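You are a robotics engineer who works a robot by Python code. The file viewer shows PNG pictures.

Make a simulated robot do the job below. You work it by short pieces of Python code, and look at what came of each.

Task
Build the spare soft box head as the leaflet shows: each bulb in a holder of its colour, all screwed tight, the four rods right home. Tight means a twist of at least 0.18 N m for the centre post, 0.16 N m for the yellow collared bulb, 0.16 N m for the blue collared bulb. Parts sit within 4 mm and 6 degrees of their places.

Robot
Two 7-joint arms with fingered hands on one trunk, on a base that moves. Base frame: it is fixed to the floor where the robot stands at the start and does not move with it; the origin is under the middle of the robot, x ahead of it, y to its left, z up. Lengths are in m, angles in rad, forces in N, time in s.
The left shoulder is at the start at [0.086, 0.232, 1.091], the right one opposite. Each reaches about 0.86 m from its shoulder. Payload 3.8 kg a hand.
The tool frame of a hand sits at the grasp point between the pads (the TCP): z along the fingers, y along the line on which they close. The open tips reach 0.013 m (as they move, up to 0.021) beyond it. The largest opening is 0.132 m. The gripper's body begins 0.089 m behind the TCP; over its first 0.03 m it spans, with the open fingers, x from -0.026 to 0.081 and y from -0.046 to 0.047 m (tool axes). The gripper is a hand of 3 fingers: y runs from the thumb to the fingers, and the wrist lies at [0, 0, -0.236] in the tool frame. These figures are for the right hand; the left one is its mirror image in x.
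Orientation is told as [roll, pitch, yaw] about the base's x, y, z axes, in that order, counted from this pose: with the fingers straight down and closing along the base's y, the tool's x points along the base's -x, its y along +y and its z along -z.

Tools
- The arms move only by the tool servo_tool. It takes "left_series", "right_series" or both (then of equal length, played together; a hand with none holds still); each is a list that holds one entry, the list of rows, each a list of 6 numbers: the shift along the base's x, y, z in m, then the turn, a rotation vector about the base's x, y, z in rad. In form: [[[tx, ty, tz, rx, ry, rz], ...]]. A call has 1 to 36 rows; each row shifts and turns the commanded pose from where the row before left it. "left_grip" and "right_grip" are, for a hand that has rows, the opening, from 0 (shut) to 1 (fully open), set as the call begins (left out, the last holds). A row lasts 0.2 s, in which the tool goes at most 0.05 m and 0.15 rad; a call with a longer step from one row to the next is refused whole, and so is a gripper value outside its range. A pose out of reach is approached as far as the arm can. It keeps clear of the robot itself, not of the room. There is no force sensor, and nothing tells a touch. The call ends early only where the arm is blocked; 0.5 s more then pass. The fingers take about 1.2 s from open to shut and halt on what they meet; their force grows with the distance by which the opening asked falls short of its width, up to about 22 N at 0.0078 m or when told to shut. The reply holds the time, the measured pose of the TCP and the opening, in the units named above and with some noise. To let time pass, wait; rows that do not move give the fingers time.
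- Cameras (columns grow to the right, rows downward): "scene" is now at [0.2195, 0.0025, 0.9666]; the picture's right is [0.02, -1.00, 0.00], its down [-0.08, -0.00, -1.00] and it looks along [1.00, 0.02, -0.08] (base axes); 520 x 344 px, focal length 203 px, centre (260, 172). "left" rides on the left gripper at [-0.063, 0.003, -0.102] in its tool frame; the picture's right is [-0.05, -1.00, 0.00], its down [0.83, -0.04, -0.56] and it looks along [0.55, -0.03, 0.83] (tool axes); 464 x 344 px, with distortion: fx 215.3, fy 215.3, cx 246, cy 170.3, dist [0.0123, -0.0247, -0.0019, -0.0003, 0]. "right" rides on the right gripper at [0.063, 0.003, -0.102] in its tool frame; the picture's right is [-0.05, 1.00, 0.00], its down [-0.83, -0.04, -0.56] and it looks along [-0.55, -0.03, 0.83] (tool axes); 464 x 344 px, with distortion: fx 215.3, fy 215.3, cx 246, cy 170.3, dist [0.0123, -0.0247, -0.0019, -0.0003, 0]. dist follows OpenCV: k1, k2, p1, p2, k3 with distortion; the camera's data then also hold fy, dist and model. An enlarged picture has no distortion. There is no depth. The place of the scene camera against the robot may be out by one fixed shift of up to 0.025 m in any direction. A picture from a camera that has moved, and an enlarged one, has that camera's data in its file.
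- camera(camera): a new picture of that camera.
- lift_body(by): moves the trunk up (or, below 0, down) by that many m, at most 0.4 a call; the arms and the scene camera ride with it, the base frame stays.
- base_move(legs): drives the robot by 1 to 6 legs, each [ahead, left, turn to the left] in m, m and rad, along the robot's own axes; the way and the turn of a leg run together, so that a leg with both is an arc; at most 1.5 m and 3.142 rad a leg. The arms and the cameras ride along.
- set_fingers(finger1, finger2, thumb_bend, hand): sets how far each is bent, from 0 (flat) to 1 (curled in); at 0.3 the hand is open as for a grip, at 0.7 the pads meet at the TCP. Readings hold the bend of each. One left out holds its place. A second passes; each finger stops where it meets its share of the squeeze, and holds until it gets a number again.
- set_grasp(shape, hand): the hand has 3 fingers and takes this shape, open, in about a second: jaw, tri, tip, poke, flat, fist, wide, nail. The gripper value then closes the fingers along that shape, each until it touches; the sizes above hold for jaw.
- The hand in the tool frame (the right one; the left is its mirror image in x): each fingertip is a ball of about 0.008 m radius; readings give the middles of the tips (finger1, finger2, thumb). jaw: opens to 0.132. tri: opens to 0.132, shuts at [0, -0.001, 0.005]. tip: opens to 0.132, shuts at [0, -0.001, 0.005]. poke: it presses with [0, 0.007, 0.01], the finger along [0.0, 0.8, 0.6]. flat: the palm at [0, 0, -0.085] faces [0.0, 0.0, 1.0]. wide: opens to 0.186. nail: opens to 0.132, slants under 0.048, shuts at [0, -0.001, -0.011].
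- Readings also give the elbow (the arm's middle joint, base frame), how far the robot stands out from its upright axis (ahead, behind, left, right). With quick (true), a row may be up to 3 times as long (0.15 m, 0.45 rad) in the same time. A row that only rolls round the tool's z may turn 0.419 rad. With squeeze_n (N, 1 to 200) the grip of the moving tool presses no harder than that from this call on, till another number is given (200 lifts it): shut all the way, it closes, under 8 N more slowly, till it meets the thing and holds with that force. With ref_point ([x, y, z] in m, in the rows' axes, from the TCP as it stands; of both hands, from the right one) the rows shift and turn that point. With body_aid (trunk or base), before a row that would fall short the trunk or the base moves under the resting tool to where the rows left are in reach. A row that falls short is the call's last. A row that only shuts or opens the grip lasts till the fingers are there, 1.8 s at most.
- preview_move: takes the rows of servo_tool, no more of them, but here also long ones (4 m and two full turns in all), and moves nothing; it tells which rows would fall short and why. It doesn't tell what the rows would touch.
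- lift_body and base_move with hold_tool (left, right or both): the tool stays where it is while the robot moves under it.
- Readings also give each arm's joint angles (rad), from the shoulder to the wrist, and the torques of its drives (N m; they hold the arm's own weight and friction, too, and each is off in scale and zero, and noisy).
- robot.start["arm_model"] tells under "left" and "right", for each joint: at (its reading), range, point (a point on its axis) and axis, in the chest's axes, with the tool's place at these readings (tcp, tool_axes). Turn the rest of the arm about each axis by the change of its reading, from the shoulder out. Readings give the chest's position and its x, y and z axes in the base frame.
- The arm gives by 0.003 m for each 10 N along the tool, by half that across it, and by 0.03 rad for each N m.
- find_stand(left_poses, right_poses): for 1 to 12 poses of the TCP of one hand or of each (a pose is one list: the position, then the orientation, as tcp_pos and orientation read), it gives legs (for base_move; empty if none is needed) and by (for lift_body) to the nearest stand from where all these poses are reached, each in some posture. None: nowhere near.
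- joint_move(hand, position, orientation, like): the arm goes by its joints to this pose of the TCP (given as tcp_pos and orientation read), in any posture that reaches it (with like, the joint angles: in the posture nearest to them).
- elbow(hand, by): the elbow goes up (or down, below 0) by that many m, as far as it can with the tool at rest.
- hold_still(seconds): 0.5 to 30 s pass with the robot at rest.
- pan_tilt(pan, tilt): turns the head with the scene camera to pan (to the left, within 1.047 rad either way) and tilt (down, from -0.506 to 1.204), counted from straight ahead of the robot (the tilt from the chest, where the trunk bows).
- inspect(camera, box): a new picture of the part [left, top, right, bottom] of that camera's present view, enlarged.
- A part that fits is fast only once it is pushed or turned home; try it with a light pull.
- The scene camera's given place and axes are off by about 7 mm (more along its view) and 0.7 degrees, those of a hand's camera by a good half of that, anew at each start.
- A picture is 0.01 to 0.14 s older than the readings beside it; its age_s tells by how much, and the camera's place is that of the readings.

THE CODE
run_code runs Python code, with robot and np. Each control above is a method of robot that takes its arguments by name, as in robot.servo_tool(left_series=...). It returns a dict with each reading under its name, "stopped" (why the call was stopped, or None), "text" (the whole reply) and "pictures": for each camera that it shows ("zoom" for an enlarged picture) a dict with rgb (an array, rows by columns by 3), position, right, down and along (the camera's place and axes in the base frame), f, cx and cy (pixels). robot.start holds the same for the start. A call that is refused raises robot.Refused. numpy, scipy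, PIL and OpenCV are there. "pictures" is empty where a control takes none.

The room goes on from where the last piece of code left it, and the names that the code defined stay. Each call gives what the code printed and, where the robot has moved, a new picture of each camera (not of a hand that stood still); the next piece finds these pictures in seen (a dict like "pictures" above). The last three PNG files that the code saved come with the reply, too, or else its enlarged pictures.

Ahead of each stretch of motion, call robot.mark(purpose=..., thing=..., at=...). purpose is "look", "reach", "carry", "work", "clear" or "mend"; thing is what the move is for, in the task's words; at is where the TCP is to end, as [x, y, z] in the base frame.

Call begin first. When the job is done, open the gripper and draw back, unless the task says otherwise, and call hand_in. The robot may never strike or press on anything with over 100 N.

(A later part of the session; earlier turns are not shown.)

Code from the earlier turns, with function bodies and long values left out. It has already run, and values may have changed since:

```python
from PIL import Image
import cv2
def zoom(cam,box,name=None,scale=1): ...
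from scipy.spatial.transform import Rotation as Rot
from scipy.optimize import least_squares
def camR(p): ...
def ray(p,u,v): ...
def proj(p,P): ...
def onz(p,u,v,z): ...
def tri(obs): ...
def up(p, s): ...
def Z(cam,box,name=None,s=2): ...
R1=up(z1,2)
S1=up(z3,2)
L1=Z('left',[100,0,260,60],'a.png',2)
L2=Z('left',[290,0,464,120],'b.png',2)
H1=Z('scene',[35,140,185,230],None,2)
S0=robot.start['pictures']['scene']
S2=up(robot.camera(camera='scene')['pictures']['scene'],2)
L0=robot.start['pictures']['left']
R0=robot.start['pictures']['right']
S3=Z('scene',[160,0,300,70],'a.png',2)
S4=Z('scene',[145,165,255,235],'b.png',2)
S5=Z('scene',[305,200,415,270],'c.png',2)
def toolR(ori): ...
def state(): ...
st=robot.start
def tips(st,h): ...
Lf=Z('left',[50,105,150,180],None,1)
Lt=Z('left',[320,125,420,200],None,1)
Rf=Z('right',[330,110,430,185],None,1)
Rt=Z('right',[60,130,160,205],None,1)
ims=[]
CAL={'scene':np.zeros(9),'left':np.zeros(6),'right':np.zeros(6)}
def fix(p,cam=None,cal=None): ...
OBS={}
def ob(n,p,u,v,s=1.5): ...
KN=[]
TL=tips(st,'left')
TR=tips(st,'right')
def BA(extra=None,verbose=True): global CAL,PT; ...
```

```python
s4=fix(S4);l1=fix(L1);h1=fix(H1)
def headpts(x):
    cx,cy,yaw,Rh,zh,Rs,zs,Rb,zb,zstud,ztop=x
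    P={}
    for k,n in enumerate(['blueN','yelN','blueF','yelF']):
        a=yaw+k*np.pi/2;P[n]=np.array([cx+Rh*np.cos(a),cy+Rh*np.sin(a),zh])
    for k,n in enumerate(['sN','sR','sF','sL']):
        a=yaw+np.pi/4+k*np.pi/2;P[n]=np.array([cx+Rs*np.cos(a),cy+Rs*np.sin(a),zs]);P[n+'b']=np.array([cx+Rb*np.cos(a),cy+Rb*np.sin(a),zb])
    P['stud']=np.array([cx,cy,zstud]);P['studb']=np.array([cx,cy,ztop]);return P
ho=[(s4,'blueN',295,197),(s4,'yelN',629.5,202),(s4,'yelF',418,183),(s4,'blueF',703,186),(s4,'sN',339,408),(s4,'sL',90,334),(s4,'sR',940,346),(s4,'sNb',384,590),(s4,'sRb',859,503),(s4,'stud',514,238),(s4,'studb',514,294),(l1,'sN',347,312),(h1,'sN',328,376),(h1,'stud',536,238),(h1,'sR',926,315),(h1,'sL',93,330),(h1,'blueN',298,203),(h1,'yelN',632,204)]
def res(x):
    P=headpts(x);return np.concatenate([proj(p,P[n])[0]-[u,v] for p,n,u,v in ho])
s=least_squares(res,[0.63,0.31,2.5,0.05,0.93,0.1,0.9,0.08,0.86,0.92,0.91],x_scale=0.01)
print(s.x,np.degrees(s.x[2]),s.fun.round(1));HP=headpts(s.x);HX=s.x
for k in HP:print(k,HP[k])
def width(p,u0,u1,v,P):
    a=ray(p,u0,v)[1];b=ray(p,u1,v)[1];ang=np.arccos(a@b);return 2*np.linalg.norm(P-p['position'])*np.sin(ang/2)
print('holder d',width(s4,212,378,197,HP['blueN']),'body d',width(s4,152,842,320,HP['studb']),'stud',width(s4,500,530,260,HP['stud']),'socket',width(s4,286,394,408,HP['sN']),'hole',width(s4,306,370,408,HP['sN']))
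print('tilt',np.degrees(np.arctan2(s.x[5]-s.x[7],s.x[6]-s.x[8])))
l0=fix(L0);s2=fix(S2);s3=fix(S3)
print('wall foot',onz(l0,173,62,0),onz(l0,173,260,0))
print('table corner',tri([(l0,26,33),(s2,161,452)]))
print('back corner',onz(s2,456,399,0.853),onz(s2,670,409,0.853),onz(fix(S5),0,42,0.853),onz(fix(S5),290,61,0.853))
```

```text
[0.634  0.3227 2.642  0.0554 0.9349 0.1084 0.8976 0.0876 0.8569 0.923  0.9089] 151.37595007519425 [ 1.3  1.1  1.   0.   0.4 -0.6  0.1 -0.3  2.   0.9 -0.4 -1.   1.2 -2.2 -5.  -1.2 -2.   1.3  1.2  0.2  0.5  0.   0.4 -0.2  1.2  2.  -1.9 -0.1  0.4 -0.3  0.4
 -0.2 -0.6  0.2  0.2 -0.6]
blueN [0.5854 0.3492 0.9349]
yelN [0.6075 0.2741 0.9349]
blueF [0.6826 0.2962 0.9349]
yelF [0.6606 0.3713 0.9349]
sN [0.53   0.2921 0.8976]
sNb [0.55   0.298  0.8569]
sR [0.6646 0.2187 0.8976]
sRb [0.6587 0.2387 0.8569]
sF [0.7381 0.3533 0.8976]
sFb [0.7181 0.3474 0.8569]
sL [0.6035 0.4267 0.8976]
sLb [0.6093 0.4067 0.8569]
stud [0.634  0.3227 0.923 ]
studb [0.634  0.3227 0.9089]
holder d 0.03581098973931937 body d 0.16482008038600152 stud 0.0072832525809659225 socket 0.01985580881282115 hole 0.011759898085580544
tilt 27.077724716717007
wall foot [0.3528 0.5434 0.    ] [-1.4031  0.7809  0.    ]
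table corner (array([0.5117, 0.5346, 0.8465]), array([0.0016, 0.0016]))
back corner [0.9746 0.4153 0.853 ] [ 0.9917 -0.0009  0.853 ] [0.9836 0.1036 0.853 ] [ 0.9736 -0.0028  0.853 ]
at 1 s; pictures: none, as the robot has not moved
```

```python
r1=fix(R1)
for a,b,c in [((814,160),(248,123),(188,121)),((803,204),(255,169),(196,167)),((792,245),(261,213),(204,211)),((780,284),(267,254),(211,252))]:
    A,B,C=[onz(r1,*q,0.8705) for q in (a,b,c)];print(A,B,C,np.linalg.norm(A-C),np.degrees(np.arctan2(*(A-C)[1::-1])))
S6=Z('scene',[60,170,200,290],'a.png',2)
L3=Z('left',[0,0,200,150],'b.png',2)
S7=Z('scene',[150,0,330,120],'c.png',2)
```

```text
[0.4915 0.01   0.8705] [ 0.4548 -0.2808  0.8705] [ 0.452  -0.3113  0.8705] 0.3237036027237739 82.98918805689878
[0.5173 0.007  0.8705] [ 0.4806 -0.2836  0.8705] [ 0.4778 -0.3146  0.8705] 0.3239489690400447 82.98127480598038
[0.5429 0.0035 0.8705] [ 0.5069 -0.2869  0.8705] [ 0.504  -0.3177  0.8705] 0.32359196352166464 83.09591647936242
[ 0.5687 -0.0008  0.8705] [ 0.533  -0.2899  0.8705] [ 0.53   -0.3211  0.8705] 0.3226138151931884 83.11793935545904
at 1 s; pictures: a.png, b.png, c.png
```

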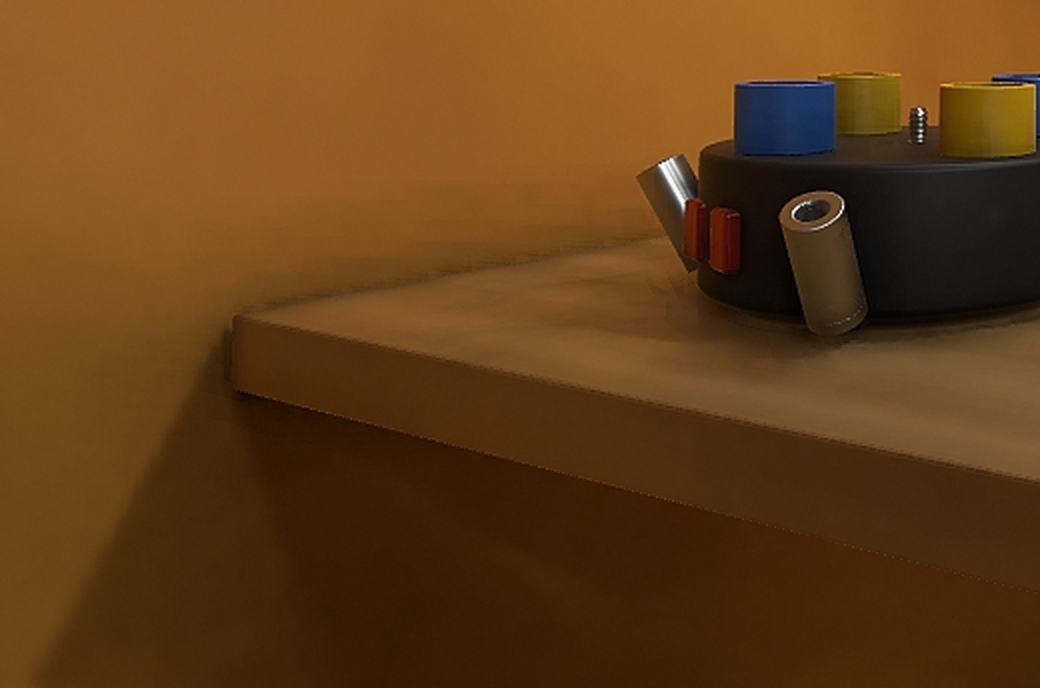

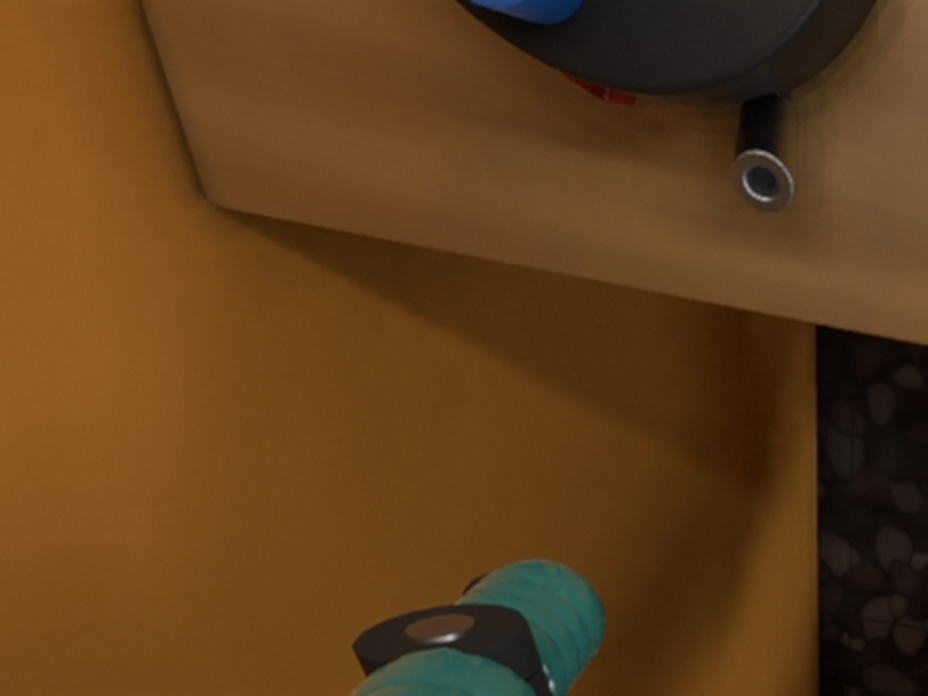

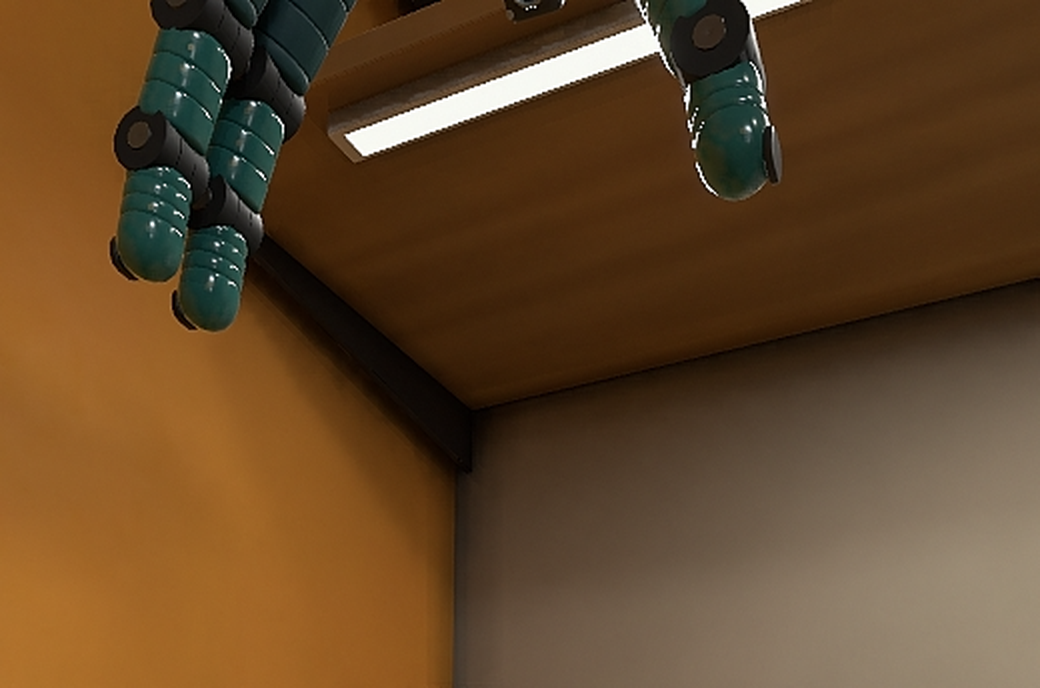

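```python
R2=Z('right',[0,0,330,130],'a.png',2)
L4=Z('left',[190,90,464,344],'b.png',2)
r0=fix(R0)
for z in (0,0.15,0.3):
    print(z,'box',onz(r0,231,53,z),onz(r0,306,57,z),onz(r0,227,103,z),onz(r0,300,108,z))
for z in (0,0.4,0.8):print(z,'cab',onz(r0,97,46,z),onz(r0,0,47,z),onz(r0,0,68,z),onz(r0,112,97,z))
print('table right',onz(r0,113,98,0.853),onz(r0,146,226,0.853))
s7=fix(S7,'scene');o,d=ray(s7,473,410);t=(1.0-o[0])/d[0];P=o+t*d;print('shelf back',P)
print('shelf front',onz(s7,325,82,P[2]),onz(s7,500,20,P[2]),'lamp',onz(s7,330,130,P[2]-0.015))
print('leaflet',tri([(fix(R1),759,523),(fix(S1),149,309)]),onz(r1,759,523,0.855),onz(r1,200,498,0.855))
Image.fromarray(up(R0,2)['rgb']).save('c.png')
```

```text
0 box [ 0.4003 -0.2091  0.    ] [0.4417 0.1852 0.    ] [ 0.6583 -0.2583  0.    ] [0.7127 0.1754 0.    ]
0.15 box [ 0.3872 -0.1979  0.15  ] [0.4239 0.1504 0.15  ] [ 0.6152 -0.2413  0.15  ] [0.6632 0.1417 0.15  ]
0.3 box [ 0.3742 -0.1867  0.3   ] [0.406  0.1156 0.3   ] [ 0.572  -0.2244  0.3   ] [0.6137 0.1081 0.3   ]
0 cab [ 0.3245 -0.9053  0.    ] [ 0.2665 -1.4705  0.    ] [ 0.3723 -1.5346  0.    ] [ 0.5861 -0.9292  0.    ]
0.4 cab [ 0.3133 -0.6586  0.4   ] [ 0.2734 -1.0479  0.4   ] [ 0.3462 -1.092   0.4   ] [ 0.4934 -0.6751  0.4   ]
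0.8 cab [ 0.3021 -0.4119  0.8   ] [ 0.2802 -0.6252  0.8   ] [ 0.3202 -0.6494  0.8   ] [ 0.4008 -0.4209  0.8   ]
table right [ 0.3906 -0.3861  0.853 ] [ 0.7562 -0.4374  0.853 ]
shelf back [1.     0.4161 1.3951]
shelf front [0.6945 0.3497 1.3951] [0.6857 0.2551 1.3951] lamp [0.7046 0.3531 1.3801]
leaflet (array([0.7815, 0.0068, 0.861 ]), array([0.0019, 0.0019])) [0.7876 0.0065 0.855 ] [ 0.7417 -0.3936  0.855 ]
at 1 s; pictures: a.png, b.png, c.png
```

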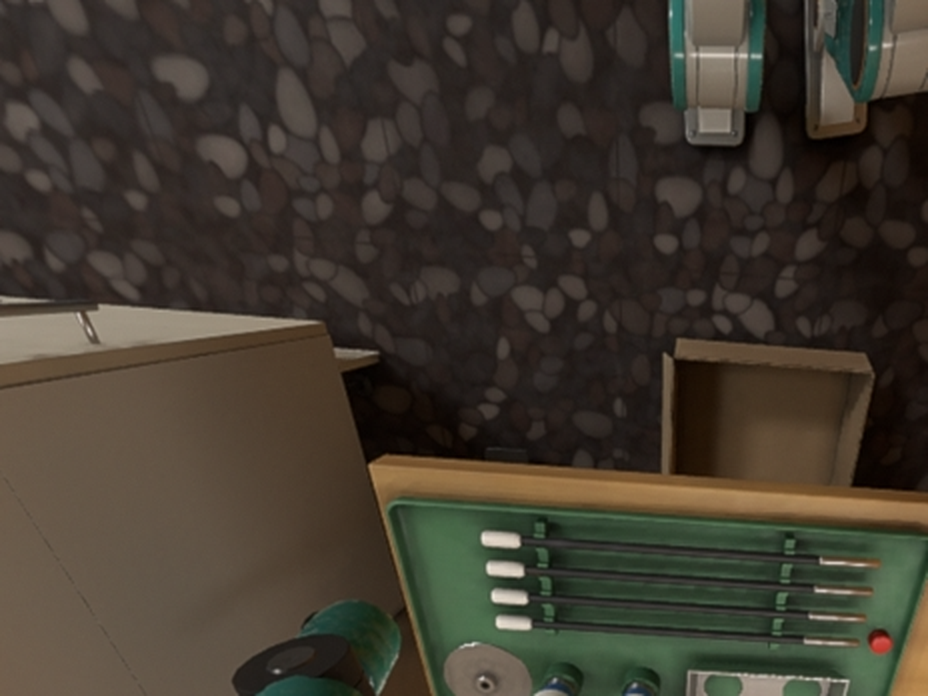

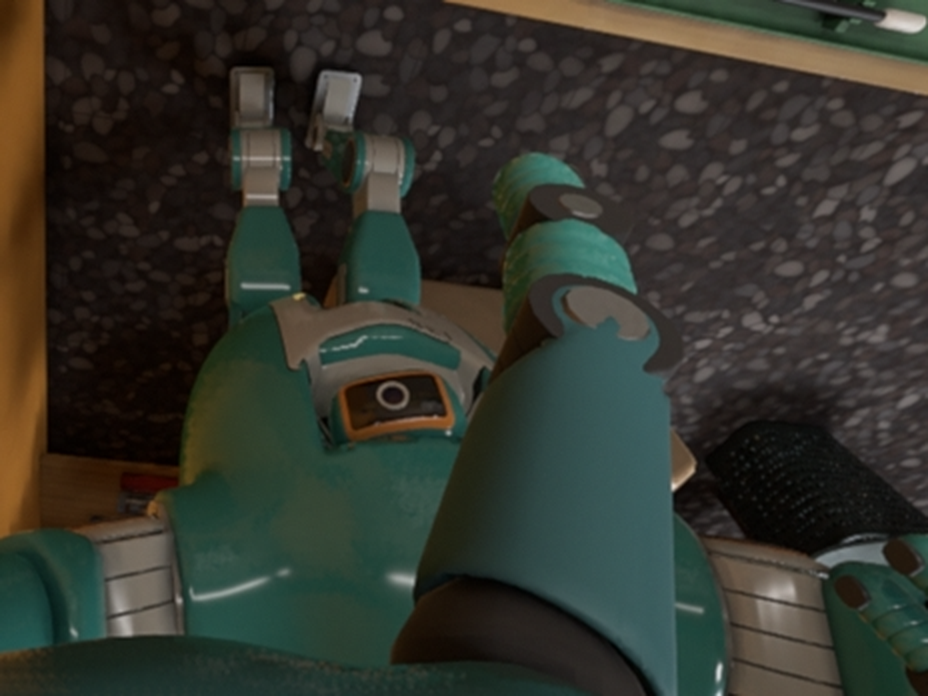

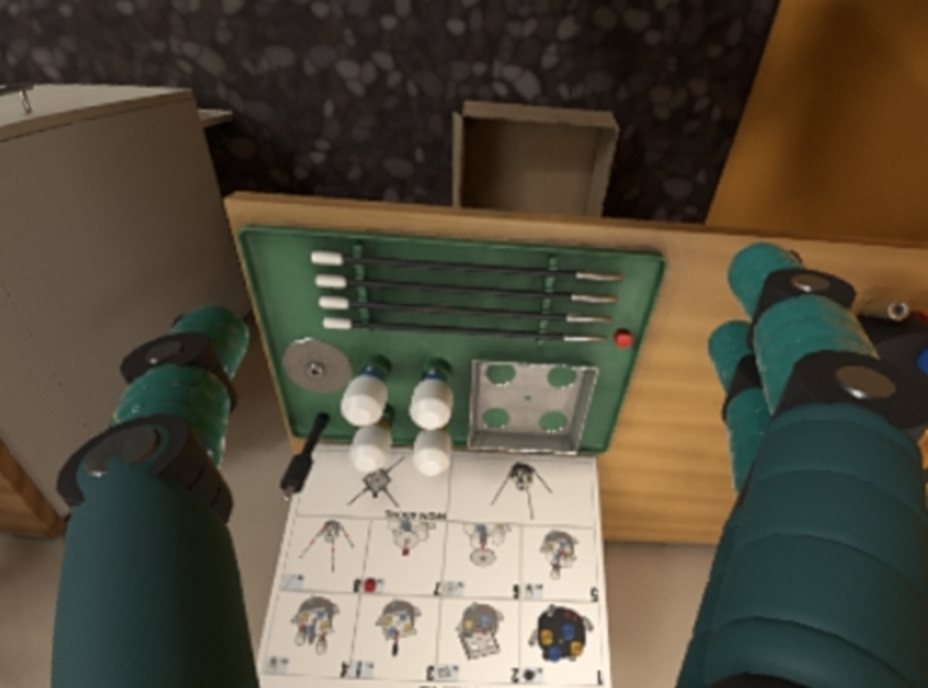

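```python
AM=robot.start['arm_model']
def rodr(a,t):
    K=np.array([[0,-a[2],a[1]],[a[2],0,-a[0]],[-a[1],a[0],0]]);return np.eye(3)+np.sin(t)*K+(1-np.cos(t))*K@K
ARM={}
for h in AM:
    m=AM[h];ax=np.array(m['axis']);ax/=np.linalg.norm(ax,axis=1)[:,None]
    Rt_=np.array(m['tool_axes']).T;U,_,Vt=np.linalg.svd(Rt_)
    ARM[h]=dict(at=np.array(m['at']),rng=np.array(m['range']),pt=np.array(m['point']),ax=ax,tcp=np.array(m['tcp']),R=U@Vt)
def chest_of(s):return np.array(s['chest position']),np.array(s['chest axes']).T
CH0=chest_of(st)
def chest_at(x,y,hd):
    Rz=Rot.from_euler('z',hd).as_matrix();return Rz@CH0[0]+[x,y,0],Rz@CH0[1]
def fk(h,q,ch):
    m=ARM[h];R=ch[1].copy();t=ch[0].copy();P=[];A=[]
    for i in range(7):
        P.append(R@m['pt'][i]+t);A.append(R@m['ax'][i])
        Ri=rodr(m['ax'][i],q[i]-m['at'][i]);t=t+R@(m['pt'][i]-Ri@m['pt'][i]);R=R@Ri
    return R@m['tcp']+t,R@m['R'],np.array(P),np.array(A)
def ik(h,p,R,ch,q0,it=60,qn=None,mg=0.03):
    q=np.array(q0,float);rg=ARM[h]['rng']
    for i in range(it):
        pp,RR,P,A=fk(h,q,ch);e=np.r_[p-pp,0.3*Rot.from_matrix(R@RR.T).as_rotvec()]
        if np.linalg.norm(e)<2e-4 and (qn is None or i>12):break
        J=np.vstack([np.cross(A,pp-P).T,0.3*A.T]);w=np.ones(7)
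        for _ in range(2):
            Jw=J*w;Ji=Jw.T@np.linalg.inv(Jw@Jw.T+2e-4*np.eye(6));dq=Ji@e*w
            if qn is not None and i<it-10:dq+=w*((np.eye(7)-Ji@Jw)@(0.1*(qn-q)))
            bad=((q+dq<rg[:,0]+mg)&(dq<0))|((q+dq>rg[:,1]-mg)&(dq>0))
            if not bad.any():break
            w[bad]=0
        dq*=min(1,0.4/np.abs(dq).max());q=np.clip(q+dq,rg[:,0]+mg,rg[:,1]-mg)
    pp,RR,P,A=fk(h,q,ch);e=np.r_[p-pp,0.3*Rot.from_matrix(R@RR.T).as_rotvec()]
    return q,np.linalg.norm(e),P
p,R,P,A=fk('left',st['left_joint angles'],CH0);print(p,R,P)
def down(yaw):return toolR([0,0,yaw])
Rr1=Z('right',[130,160,240,245],'a.png',2)
Rr2=Z('right',[225,160,335,240],'b.png',2)
Sr=Z('scene',[425,165,520,250],'c.png',2)
```

```text
[0.4697 0.1731 1.1544] [[-1.     -0.0002  0.0008]
 [-0.0002  1.      0.0008]
 [-0.0008  0.0007 -1.    ]] [[0.0598 0.1742 1.0646]
 [0.0866 0.2324 1.0901]
 [0.1527 0.287  1.1348]
 [0.319  0.3903 1.251 ]
 [0.3806 0.333  1.3046]
 [0.4695 0.1729 1.3908]
 [0.4696 0.1729 1.3358]]
at 1 s; pictures: a.png, b.png, c.png
```

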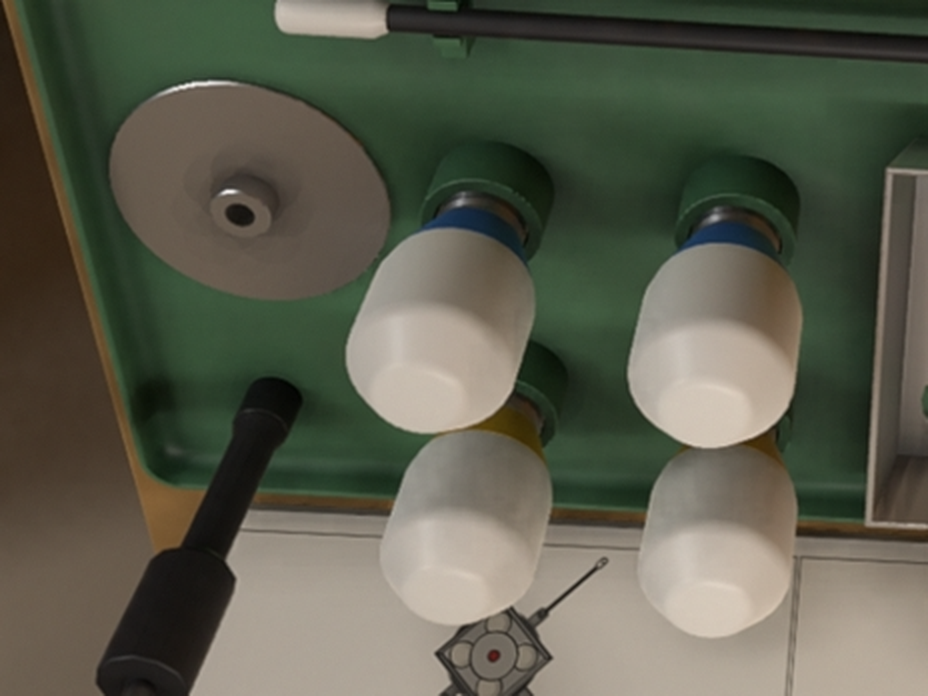

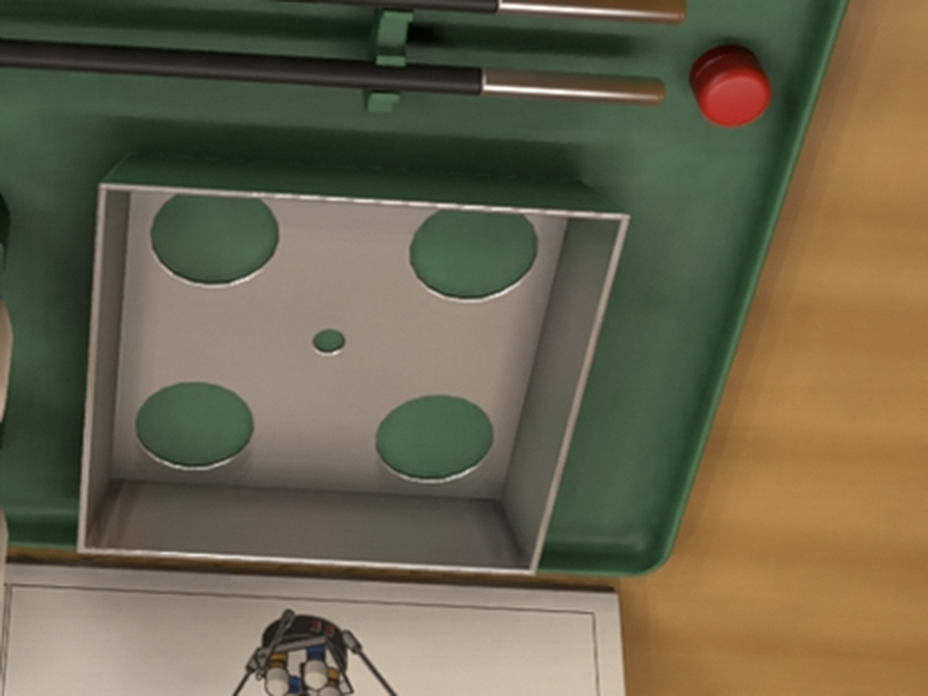

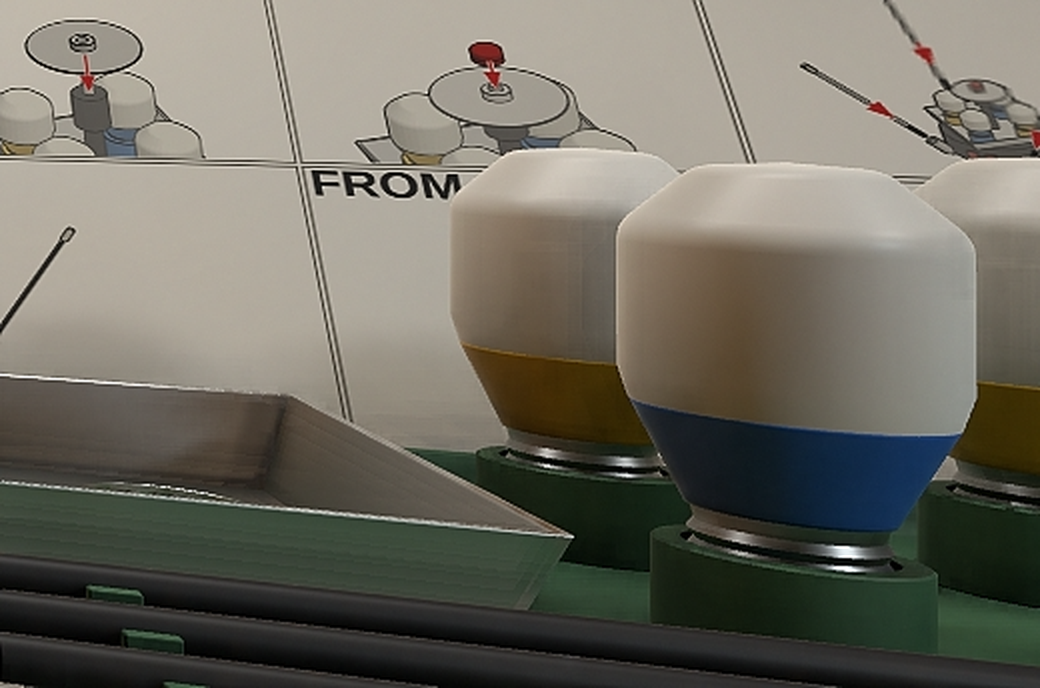

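```python
for p in (Rr1,Rr2):p['cam']='right'
Sr['cam']='scene'
a1=fix(Rr1);a2=fix(Rr2)
ZB=0.945
for n,u,v in [('blueR',416,395),('blueL',710,410),('yelR',453,595),('yelL',710,606)]:print(n,onz(a1,u,v,ZB))
print(tri([(a1,710,410),(fix(Sr),783,168)]),tri([(a1,710,606),(fix(Sr),571,153)]))
print('disc hub',onz(a1,240,213,0.866),'rim',onz(a1,110,165,0.858),onz(a1,390,215,0.858),'hub w',onz(a1,211,210,0.866),onz(a1,270,215,0.866),'post foot',onz(a1,272,400,0.856))
for u,v in [(214,236),(473,252),(195,423),(434,436),(329,341)]:print('hole',onz(a2,u,v,0.858))
print('hole w',onz(a2,376,438,0.858),onz(a2,493,435,0.858),onz(a2,313,341,0.858),onz(a2,345,341,0.858))
print('floor corners',onz(a2,111,480,0.858),onz(a2,501,499,0.858))
for u,v in [(100,184),(629,215),(79,552),(535,572)]:print('rim',onz(a2,u,v,0.879))
q0=np.array(st['left_joint angles'])
tg={'post':(0.685,-0.368,0.96),'postup':(0.66,-0.36,1.06),'yelR':(0.69,-0.29,0.925),'disc':(0.59,-0.36,0.865),'rod1':(0.475,-0.15,0.87),'far':(0.685,0.276,0.98),'left':(0.636,0.338,0.98),'cen':(0.63,0.283,1.06),'base':(0.634,0.323,0.89)}
for stand in [(0.10,-0.2,-0.12),(0.11,-0.24,-0.12),(0.09,-0.22,-0.25),(0.07,-0.2,-0.4),(0.12,-0.26,-0.12)]:
    ch=chest_at(*stand);out=[]
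    for n,p in tg.items():
        q,e,P=ik('left',np.array(p),down(-0.5),ch,[2.0,0.8,-1.2,1.2,-1,1.7,0])
        out.append('%s:%.3f/%.2f'%(n,e,q[3]))
    print(stand,P[1].round(2),' '.join(out))
```

```text
blueR [ 0.6052 -0.279   0.945 ]
blueL [ 0.6145 -0.2021  0.945 ]
yelR [ 0.6836 -0.2865  0.945 ]
yelL [ 0.692  -0.2129  0.945 ]
(array([ 0.6132, -0.2018,  0.9464]), array([0.0001, 0.0001])) (array([ 0.6922, -0.212 ,  0.9455]), array([0.001, 0.001]))
disc hub [ 0.602  -0.3536  0.866 ] rim [ 0.5878 -0.3923  0.858 ] [ 0.6112 -0.3121  0.858 ] hub w [ 0.6004 -0.362   0.866 ] [ 0.6032 -0.3447  0.866 ] post foot [ 0.6879 -0.3713  0.856 ]
hole [ 0.6226 -0.1252  0.858 ]
hole [ 0.6327 -0.0482  0.858 ]
hole [ 0.6981 -0.1349  0.858 ]
hole [ 0.7078 -0.0584  0.858 ]
hole [ 0.6656 -0.0916  0.858 ]
hole w [ 0.7077 -0.077   0.858 ] [ 0.7083 -0.0394  0.858 ] [ 0.6653 -0.0965  0.858 ] [ 0.6659 -0.0866  0.858 ]
floor corners [ 0.7223 -0.1639  0.858 ] [ 0.7375 -0.0357  0.858 ]
rim [ 0.5862 -0.1554  0.879 ]
rim [ 0.6048 -0.0082  0.879 ]
rim [ 0.7328 -0.1743  0.879 ]
rim [ 0.7495 -0.0272  0.879 ]
(0.1, -0.2, -0.12) [0.22 0.02 1.08] post:0.000/0.40 postup:0.000/0.33 yelR:0.000/1.00 disc:0.000/1.27 rod1:0.000/2.28 far:0.000/1.17 left:0.000/1.21 cen:0.000/1.26 base:0.000/1.38
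(0.11, -0.24, -0.12) [ 0.23 -0.02  1.08] post:0.000/0.87 postup:0.000/0.84 yelR:0.000/1.21 disc:0.000/1.47 rod1:0.253/1.20 far:0.000/1.09 left:0.000/1.10 cen:0.000/1.18 base:0.000/1.28
(0.09, -0.22, -0.25) [ 0.23 -0.01  1.07] post:0.000/0.91 postup:0.000/0.87 yelR:0.000/1.25 disc:0.000/1.49 rod1:0.255/1.20 far:0.000/1.15 left:0.000/1.14 cen:0.000/1.23 base:0.000/1.32
(0.07, -0.2, -0.4) [0.21 0.   1.07] post:0.000/0.99 postup:0.000/0.95 yelR:0.000/1.31 disc:0.000/1.54 rod1:0.255/1.20 far:0.000/1.18 left:0.000/1.16 cen:0.000/1.26 base:0.000/1.29
(0.12, -0.26, -0.12) [ 0.24 -0.04  1.08] post:0.000/1.04 postup:0.000/1.01 yelR:0.000/1.33 disc:0.000/1.58 rod1:0.269/1.20 far:0.000/1.06 left:0.000/1.06 cen:0.000/1.15 base:0.000/1.24
at 1 s; pictures: none, as the robot has not moved
```

```python
def onx(p,u,v,x):
    o,d=ray(p,u,v);return o+d*(x-o[0])/d[0]
Tp=np.array(st['left_tcp_pos']);TRm=toolR(st['left_orientation'])
s3=fix(S3)
for n,u,v,x in [('f2tip',115,322,0.4556),('f2 dist',100,175,0.4455),('f2 mid',157,2,0.444),('thumb tip',869,212,0.4681),('thumb dist',840,42,0.457)]:
    print(n,(onx(s3,u,v,x)-Tp)@TRm)
print('tip dia',width(s3,72,158,315,TL[1]),'knuckle',width(s3,68,134,178,TL[1]+[0,0,0.02]),'thumb tip',width(s3,822,916,205,TL[2]),'thumb knuckle',width(s3,789,890,45,TL[2]+[0,0,.025]))
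for n,u,v,x in [('f1 dist',79,135,0.4806+0.010),('f1 mid',50,177,0.4806+0.0115),('th dist',381,168,0.4681+0.011)]:
    print(n,(onx(l0,u,v,x)-Tp)@TRm)
r=robot.find_stand(left_poses=[[0.685,-0.368,0.96,0,0,0],[0.66,-0.36,1.06,0,0,0],[0.685,0.276,0.98,0,0,0],[0.636,0.338,0.98,0,0,0],[0.63,0.283,1.06,0,0,0],[0.602,-0.354,0.865,0,0,0],[0.574,0.021,0.865,0,0,0]])
print(r['text'])
```

```text
f2tip [0.0121 0.0742 0.0054]
f2 dist [ 0.0222  0.0695 -0.0154]
f2 mid [ 0.0237  0.0559 -0.0436]
thumb tip [-0.0004 -0.0737  0.0051]
thumb dist [ 0.0107 -0.071  -0.0166]
tip dia 0.01584996567072882 knuckle 0.012044357990176176 thumb tip 0.016340469999608115 thumb knuckle 0.017504939998015872
f1 dist [-0.0229  0.068  -0.0212]
f1 mid [-0.0244  0.0562 -0.0532]
th dist [-0.0114 -0.0695 -0.0185]
legs: [[0.075, -0.075, 0.0], [0.0, 0.0, -1.047]]
by: 0.0
at 1 s; pictures: scene
```

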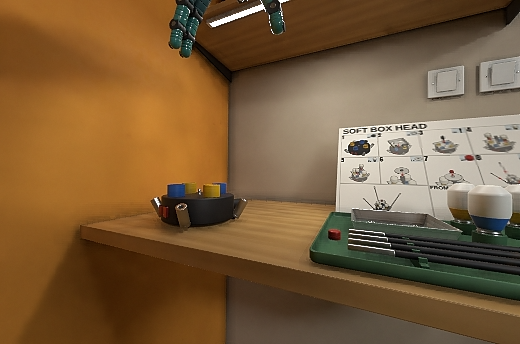

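```python
from scipy.spatial.transform import Slerp
ST=dict(robot.start)
def upd(r):
    global ST
    if 'left_tcp_pos' in r:ST=r
    return r
def pose(h='left'):return np.array(ST[h+'_tcp_pos']),toolR(ST[h+'_orientation'])
def ori(R):return Rot.from_matrix(R@np.diag([-1.,1,-1])).as_euler('xyz')
CMD={'left':pose('left'),'right':pose('right')}
def sync(h='left'):CMD[h]=pose(h)
def Z(cam,box,name=None,s=2):
    z=up(robot.inspect(camera=cam,box=list(map(float,box)))['pictures']['zoom'],s)
    z['cam']=cam;z['hd']=ST['robot x, y, heading'][2]
    if name:Image.fromarray(z['rgb']).save(name)
    return z
def shot(cam):
    z=dict(robot.camera(camera=cam)['pictures'][cam]);z['cam']=cam;z['hd']=ST['robot x, y, heading'][2];return z
def ZP(cam,P,w,name=None,s=2):
    # enlarged picture round the 3D point P, w pixels of the plain picture wide
    p=fix(shot(cam));u,v=proj(p,P)[0];H,W=p['rgb'].shape[:2];h=w*H/W
    u=np.clip(u,w/2,W-w/2);v=np.clip(v,h/2,H-h/2)
    return Z(cam,[u-w/2,v-h/2,u+w/2,v+h/2],name,s)
def plan(p0,R0,wps,tr=0.4,v0=0.2,w0=0.65):
    ps=[np.array(p0,float)];Rs=[R0];T=[0]
    for w in wps:
        p=np.array(w[0],float);R=Rs[-1] if len(w)<2 or w[1] is None else w[1];v=w[2] if len(w)>2 else v0
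        a=Rot.from_matrix(R@Rs[-1].T).magnitude()
        T.append(T[-1]+max(np.linalg.norm(p-ps[-1])/v,a/w0,1e-3));ps.append(p);Rs.append(R)
    T=np.array(T);ps=np.array(ps);tr=min(tr,T[-1]);N=max(1,int(np.ceil((T[-1]+tr)/0.2-1e-6)));sl=Slerp(T,Rot.from_matrix(np.array(Rs)))
    out=[]
    for k in range(1,N+1):
        ts=np.clip(k/N*(T[-1]+tr)-np.linspace(0,tr,21),0,T[-1])
        out.append((np.array([np.interp(ts,T,ps[:,i]).mean() for i in range(3)]),sl(min(ts.mean(),T[-1])).as_matrix()))
    out[-1]=(ps[-1],Rs[-1]);return out
def torows(p,R,path):
    rows=[]
    for q,S in path:
        rows.append([float(x) for x in np.r_[q-p,Rot.from_matrix(S@R.T).as_rotvec()]]);p,R=q,S
    return rows
def show(h='left'):
    p,R=pose(h);e=p-CMD[h][0];a=Rot.from_matrix(R@CMD[h][1].T).as_rotvec()
    print('t=%.1f'%ST['time_s'],'tcp',p,'ori',np.array(ST[h+'_orientation']),'err mm',(e*1e3).round(1),'rot',a.round(3),'w',ST[h+'_gripper_width'],'stopped',ST.get('stopped'))
    print('   q',ST[h+'_joint angles'],'tau',ST[h+'_joint torques'],'elbow',ST[h+'_elbow'])
def run(path,grip=None,h='left',quiet=False,**kw):
    rows=torows(*CMD[h],path)
    for i in range(0,len(rows),36):
        a={h+'_series':[rows[i:i+36]]}
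        if grip is not None and i==0:a[h+'_grip']=float(grip)
        r=upd(robot.servo_tool(**a,**kw));CMD[h]=path[min(i+35,len(path)-1)]
        if r['stopped'] or 'short' in r['text']:
            print('!!',r['stopped'],[l for l in r['text'].split('\n') if 'short' in l or ':' not in l]);show(h);sync(h);return False
    if not quiet:show(h)
    return True
def go(wps,grip=None,h='left',tr=0.4,v=0.2,w=0.65,quiet=False,**kw):
    return run(plan(*CMD[h],wps,tr,v,w),grip,h,quiet,**kw)
def prev(wps,h='left',**k):
    rows=torows(*CMD[h],plan(*CMD[h],wps,**k))
    if len(rows)>36:rows=torows(*CMD[h],plan(*CMD[h],wps,**k)[::-1][::2][::-1])
    print(robot.preview_move(**{h+'_series':[rows]})['text'])
def grip(g,h='left',n=1,quiet=False,**kw):return run([CMD[h]]*n,g,h,quiet,**kw)
G=(HP['blueN']+HP['yelN'])/2;yawG=HX[2]-np.radians(135)
tgt=np.r_[G[:2],1.01]
prev([(tgt,down(yawG)),(np.r_[G[:2],0.927],None)])
robot.mark(purpose='reach',thing='head base',at=[float(G[0]),float(G[1]),0.927])
go([(tgt,down(yawG))])
print(ST['text'])
```

```text
every row is in reach
left fingertips at the last pose, as now bent (base frame): [[0.588, 0.386, 0.922], [0.565, 0.38, 0.922], [0.619, 0.24, 0.923]]
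t=3.2 tcp [0.5965 0.3129 1.0088] ori [-0.002  0.002  0.287] err mm [ 0.   1.2 -1.2] rot [-0.002  0.001  0.001] w 0.1318 stopped None
   q [2.262, 1.246, -1.532, 1.237, -1.264, 1.717, -0.798] tau [18.27, 3.04, 7.8, -1.75, -0.13, -0.19, 0.0] elbow [0.3249, 0.4273, 1.1914]
time_s: 3.2
left_tcp_pos: [0.5965, 0.3129, 1.0088]
left_orientation: [-0.002, 0.002, 0.287]
left_gripper_width: 0.1318
left_shape: jaw
left_bend: [0.3, 0.3, 0.3]
left_fingertips: [[-0.0129, 0.0748, 0.0051], [0.0121, 0.0744, 0.0056], [-0.0004, -0.0758, 0.004]]
left_joint angles: [2.262, 1.246, -1.532, 1.237, -1.264, 1.717, -0.798]
left_joint torques: [18.27, 3.04, 7.8, -1.75, -0.13, -0.19, 0.0]
left_elbow: [0.3249, 0.4273, 1.1914]
right_tcp_pos: [0.3517, -0.1211, 1.1858]
right_orientation: [0.001, 0.0, -0.003]
right_gripper_width: 0.1318
right_shape: jaw
right_bend: [0.3, 0.3, 0.3]
right_fingertips: [[0.0121, 0.0742, 0.005], [-0.0115, 0.0741, 0.0048], [-0.0001, -0.075, 0.0045]]
right_joint angles: [2.578, 1.126, -1.084, 1.777, 2.325, -2.011, -0.087]
right_joint torques: [10.24, 1.25, 5.1, -2.76, -0.02, 0.13, -0.03]
right_elbow: [0.3055, -0.3796, 1.2753]
left joints allow a turn about the tool's z of: [2.094, -3.84]
trunk travel left (down, up): [-0.375, 0.107]
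robot x, y, heading: [0.0024, 0.0019, 0.001]
stands out: [0.682, 0.28, 0.498, 0.45]
chest position: [0.0419, 0.0003, 1.0733]
chest axes: [[0.8927, 0.0, -0.4507], [0.0, 1.0, 0.0], [0.4507, 0.0, 0.8927]]
head pan, tilt: [0.3, -0.002]
at 3 s; pictures: scene, left
```

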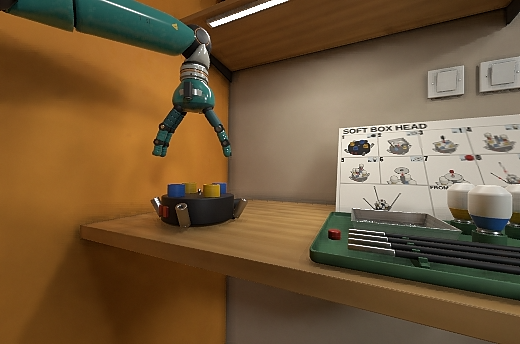

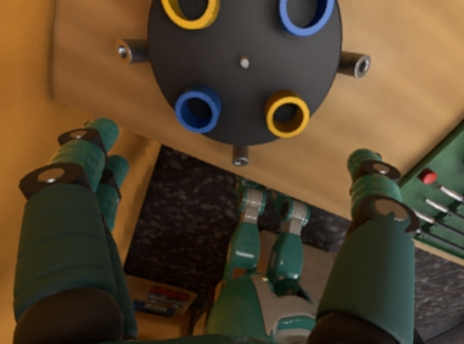

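```python
A1=Z('left',[105,0,250,150],'a.png',2)
A2=Z('left',[225,0,385,175],'b.png',2)
A3=Z('scene',[130,20,290,170],'c.png',2)
for p in (A1,A2):
    print({k:proj(fix(p),HP[k])[0].round(0) for k in HP})
print(proj(fix(A3),tips(ST,'left')))
```

```text
{'blueN': array([554., 530.]), 'yelN': array([970., 551.]), 'blueF': array([1056.,   31.]), 'yelF': array([513.,  -6.]), 'sN': array([754., 750.]), 'sNb': array([760., 611.]), 'sR': array([1313.,  314.]), 'sRb': array([1148.,  282.]), 'sF': array([ 813., -605.]), 'sFb': array([ 799., -283.]), 'sL': array([216., 249.]), 'sLb': array([393., 236.]), 'stud': array([774., 301.]), 'studb': array([774., 290.])}
{'blueN': array([ 32., 455.]), 'yelN': array([389., 473.]), 'blueF': array([463.,  27.]), 'yelF': array([-3., -4.]), 'sN': array([204., 644.]), 'sNb': array([209., 524.]), 'sR': array([684., 270.]), 'sRb': array([542., 242.]), 'sF': array([ 255., -518.]), 'sFb': array([ 243., -242.]), 'sL': array([-258.,  214.]), 'sLb': array([-106.,  203.]), 'stud': array([221., 259.]), 'studb': array([221., 249.])}
[[305.8715 613.9616]
 [280.5821 609.796 ]
 [604.0902 611.4052]]
at 3 s; pictures: a.png, b.png, c.png
```

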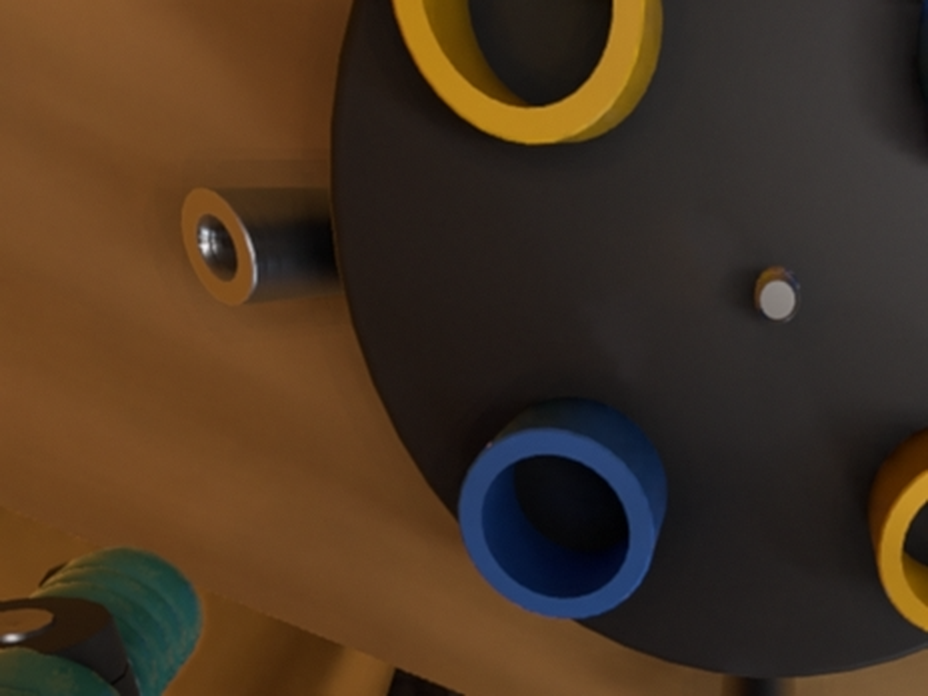

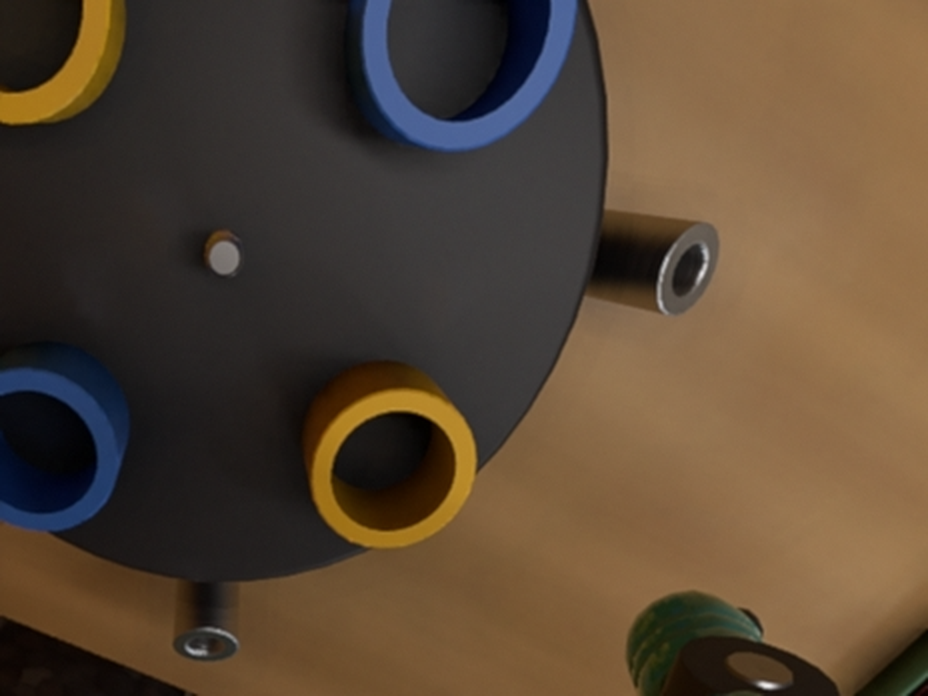

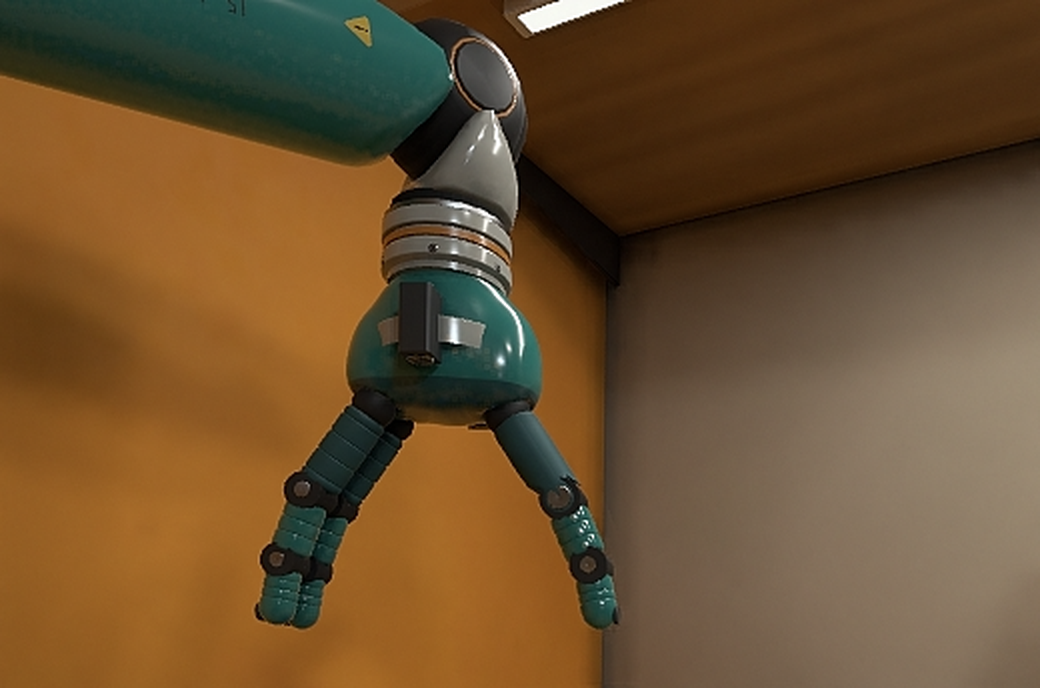

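```python
S6['cam']='scene';S7['cam']='scene';L3['cam']='left'
for n,p,u,v in [('sL',A1,218,246),('sL',S4,90,334),('sL',H1,93,330),('blueN',A1,556,522),('blueN',S4,295,197),('stud',A1,777,300),('stud',A2,224,258),('stud',S4,514,238),('stud',H1,536,238),('yelN',A2,393,467),('yelN',S4,629.5,202),('sR',A2,688,268),('sR',S4,940,346),('sR',H1,926,315),('sN',A2,206,644)]:ob(n,p,u,v,1.5)
TL=tips(ST,'left')
for u,v,P in [(305,611,TL[0]),(278,607,TL[1]),(598,610,TL[2])]:KN.append((A3,u,v,P,0.0008))
BA()
G=(PT['blueN']+PT['yelN'])/2;d=PT['blueN']-PT['yelN'];yawG=np.arctan2(d[1],d[0])-np.pi/2;print(G,np.degrees(yawG),np.linalg.norm(d))
zG=G[2]-0.009
go([(np.r_[G[:2],zG],down(yawG))],v=0.12)
A4=Z('scene',[140,140,270,230],'a.png',2)
```

```text
rms 0.7770786464758513 max 3.191276678184437
scene [ 0.0026  0.0022  0.0018  0.0058  0.0012 -0.0123 -0.0043  0.0047 -0.0134]
left [ 0.0042  0.0024 -0.0031 -0.003   0.0031  0.0029]
right [ 0.0063 -0.0013  0.0013  0.0034 -0.016  -0.0018]
posttip [ 0.684  -0.3695  0.9854] [0.6 0.6]
rNL [ 0.6034 -0.0106  0.8785] [1.1 3.2 2.9]
rNR [ 0.5846 -0.1571  0.8789] [0.2 0.2]
rFL [ 0.7478 -0.0289  0.8785] [1.3 2.  4.7]
rFR [ 0.7302 -0.1775  0.8794] [0.5 0.5]
r1t [0.4907 0.0083 0.8695] [1.3 0.6 1.  1.3]
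r4t [ 0.5683 -0.0017  0.8697] [1.3 0.6 2.5 1.3]
r1j [ 0.4847 -0.0423  0.8698] [2.9 0.8 2.1 3.2]
r4j [ 0.5624 -0.0522  0.8701] [1.1 0.4 2.4 1.9]
cap [0.5736 0.0197 0.8662] [4.6 1.3 5.1 3. ]
sN [0.5299 0.2914 0.8968] [0.1 0.5 0.3 0.5]
sL [0.6042 0.4263 0.8962] [0.5 1.2 0.5]
blueN [0.5867 0.3492 0.934 ] [1.  0.9]
stud [0.6344 0.3218 0.9219] [1.  0.8 0.8 2. ]
yelN [0.6087 0.2736 0.9339] [0.5 0.5]
sR [0.6651 0.2175 0.8964] [1.4 1.1 0.8]
[0.5977 0.3114 0.934 ] 16.213690685126267 0.07868545751966453
t=4.8 tcp [0.5972 0.3111 0.9239] ori [-0.001  0.002  0.287] err mm [-0.5 -0.3 -1.1] rot [-0.002  0.002  0.004] w 0.1318 stopped None
   q [2.108, 1.264, -1.541, 1.351, -1.311, 1.545, -0.754] tau [18.23, 5.16, 8.35, -1.58, -0.06, -0.12, -0.05] elbow [0.3261, 0.4398, 1.1593]
at 5 s; pictures: scene, left, a.png
```

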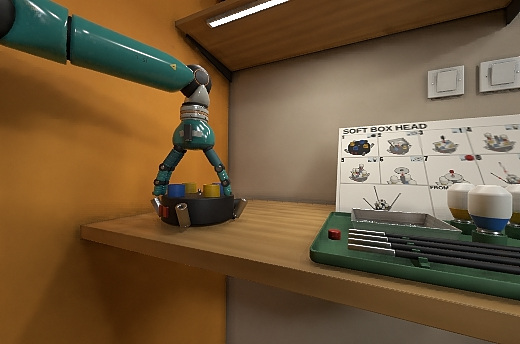

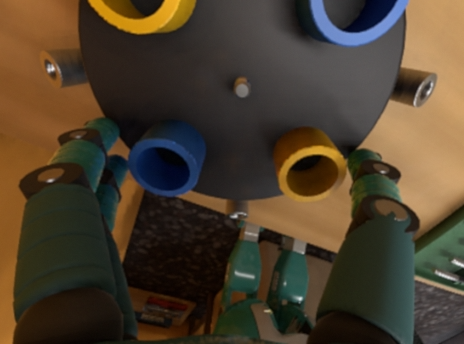

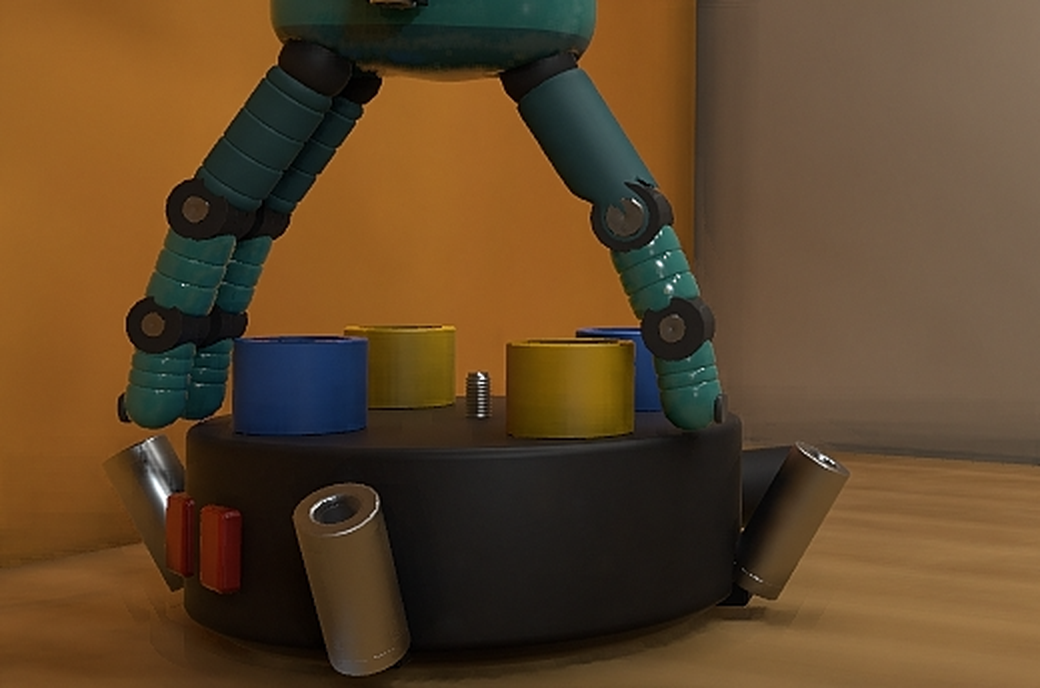

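```python
A5=Z('left',[120,50,360,230],None,2)
p,R=CMD['left']
robot.mark(purpose='work',thing='head base',at=[float(p[0]-0.005),float(p[1]-0.04),float(p[2]+0.003)])
go([(p+[0,0,0.003],R)],grip=0.6)
grip(0.6,n=1)
print(ST['left_fingertips'],ST['left_bend'])
nW=np.array([0.122,0.9925,0])
p,R=CMD['left']
go([(p-0.006*nW,R)],v=0.03)
A6=Z('scene',[140,140,270,230],'a.png',2)
```

```text
t=5.5 tcp [0.5987 0.3115 0.9265] ori [-0.001  0.002  0.287] err mm [ 1.   0.1 -1.5] rot [-0.002  0.002  0.004] w 0.1093 stopped None
   q [2.114, 1.262, -1.539, 1.347, -1.309, 1.552, -0.752] tau [19.08, 4.7, 8.85, -2.03, -0.07, -0.21, -0.03] elbow [0.325, 0.4379, 1.1625]
t=6.2 tcp [0.5971 0.3124 0.9274] ori [-0.001  0.002  0.287] err mm [-0.6  1.  -0.6] rot [-0.002  0.002  0.004] w 0.1047 stopped None
   q [2.115, 1.262, -1.539, 1.346, -1.309, 1.552, -0.754] tau [18.67, 4.35, 8.21, -2.17, -0.15, -0.06, -0.07] elbow [0.325, 0.4379, 1.1625]
[[-0.0124, 0.058, 0.006], [0.0119, 0.0575, 0.0056], [0.0004, -0.0627, 0.0049]] [0.4, 0.4, 0.37]
t=6.9 tcp [0.5967 0.3106 0.9278] ori [ 0.001 -0.006  0.287] err mm [-0.2  5.1 -0.2] rot [ 0.003 -0.005  0.004] w 0.1026 stopped None
   q [2.115, 1.26, -1.538, 1.351, -1.312, 1.552, -0.745] tau [18.71, -0.48, 9.95, 0.43, 1.15, -0.65, 0.09] elbow [0.325, 0.4379, 1.1625]
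at 7 s; pictures: scene, left, a.png
```

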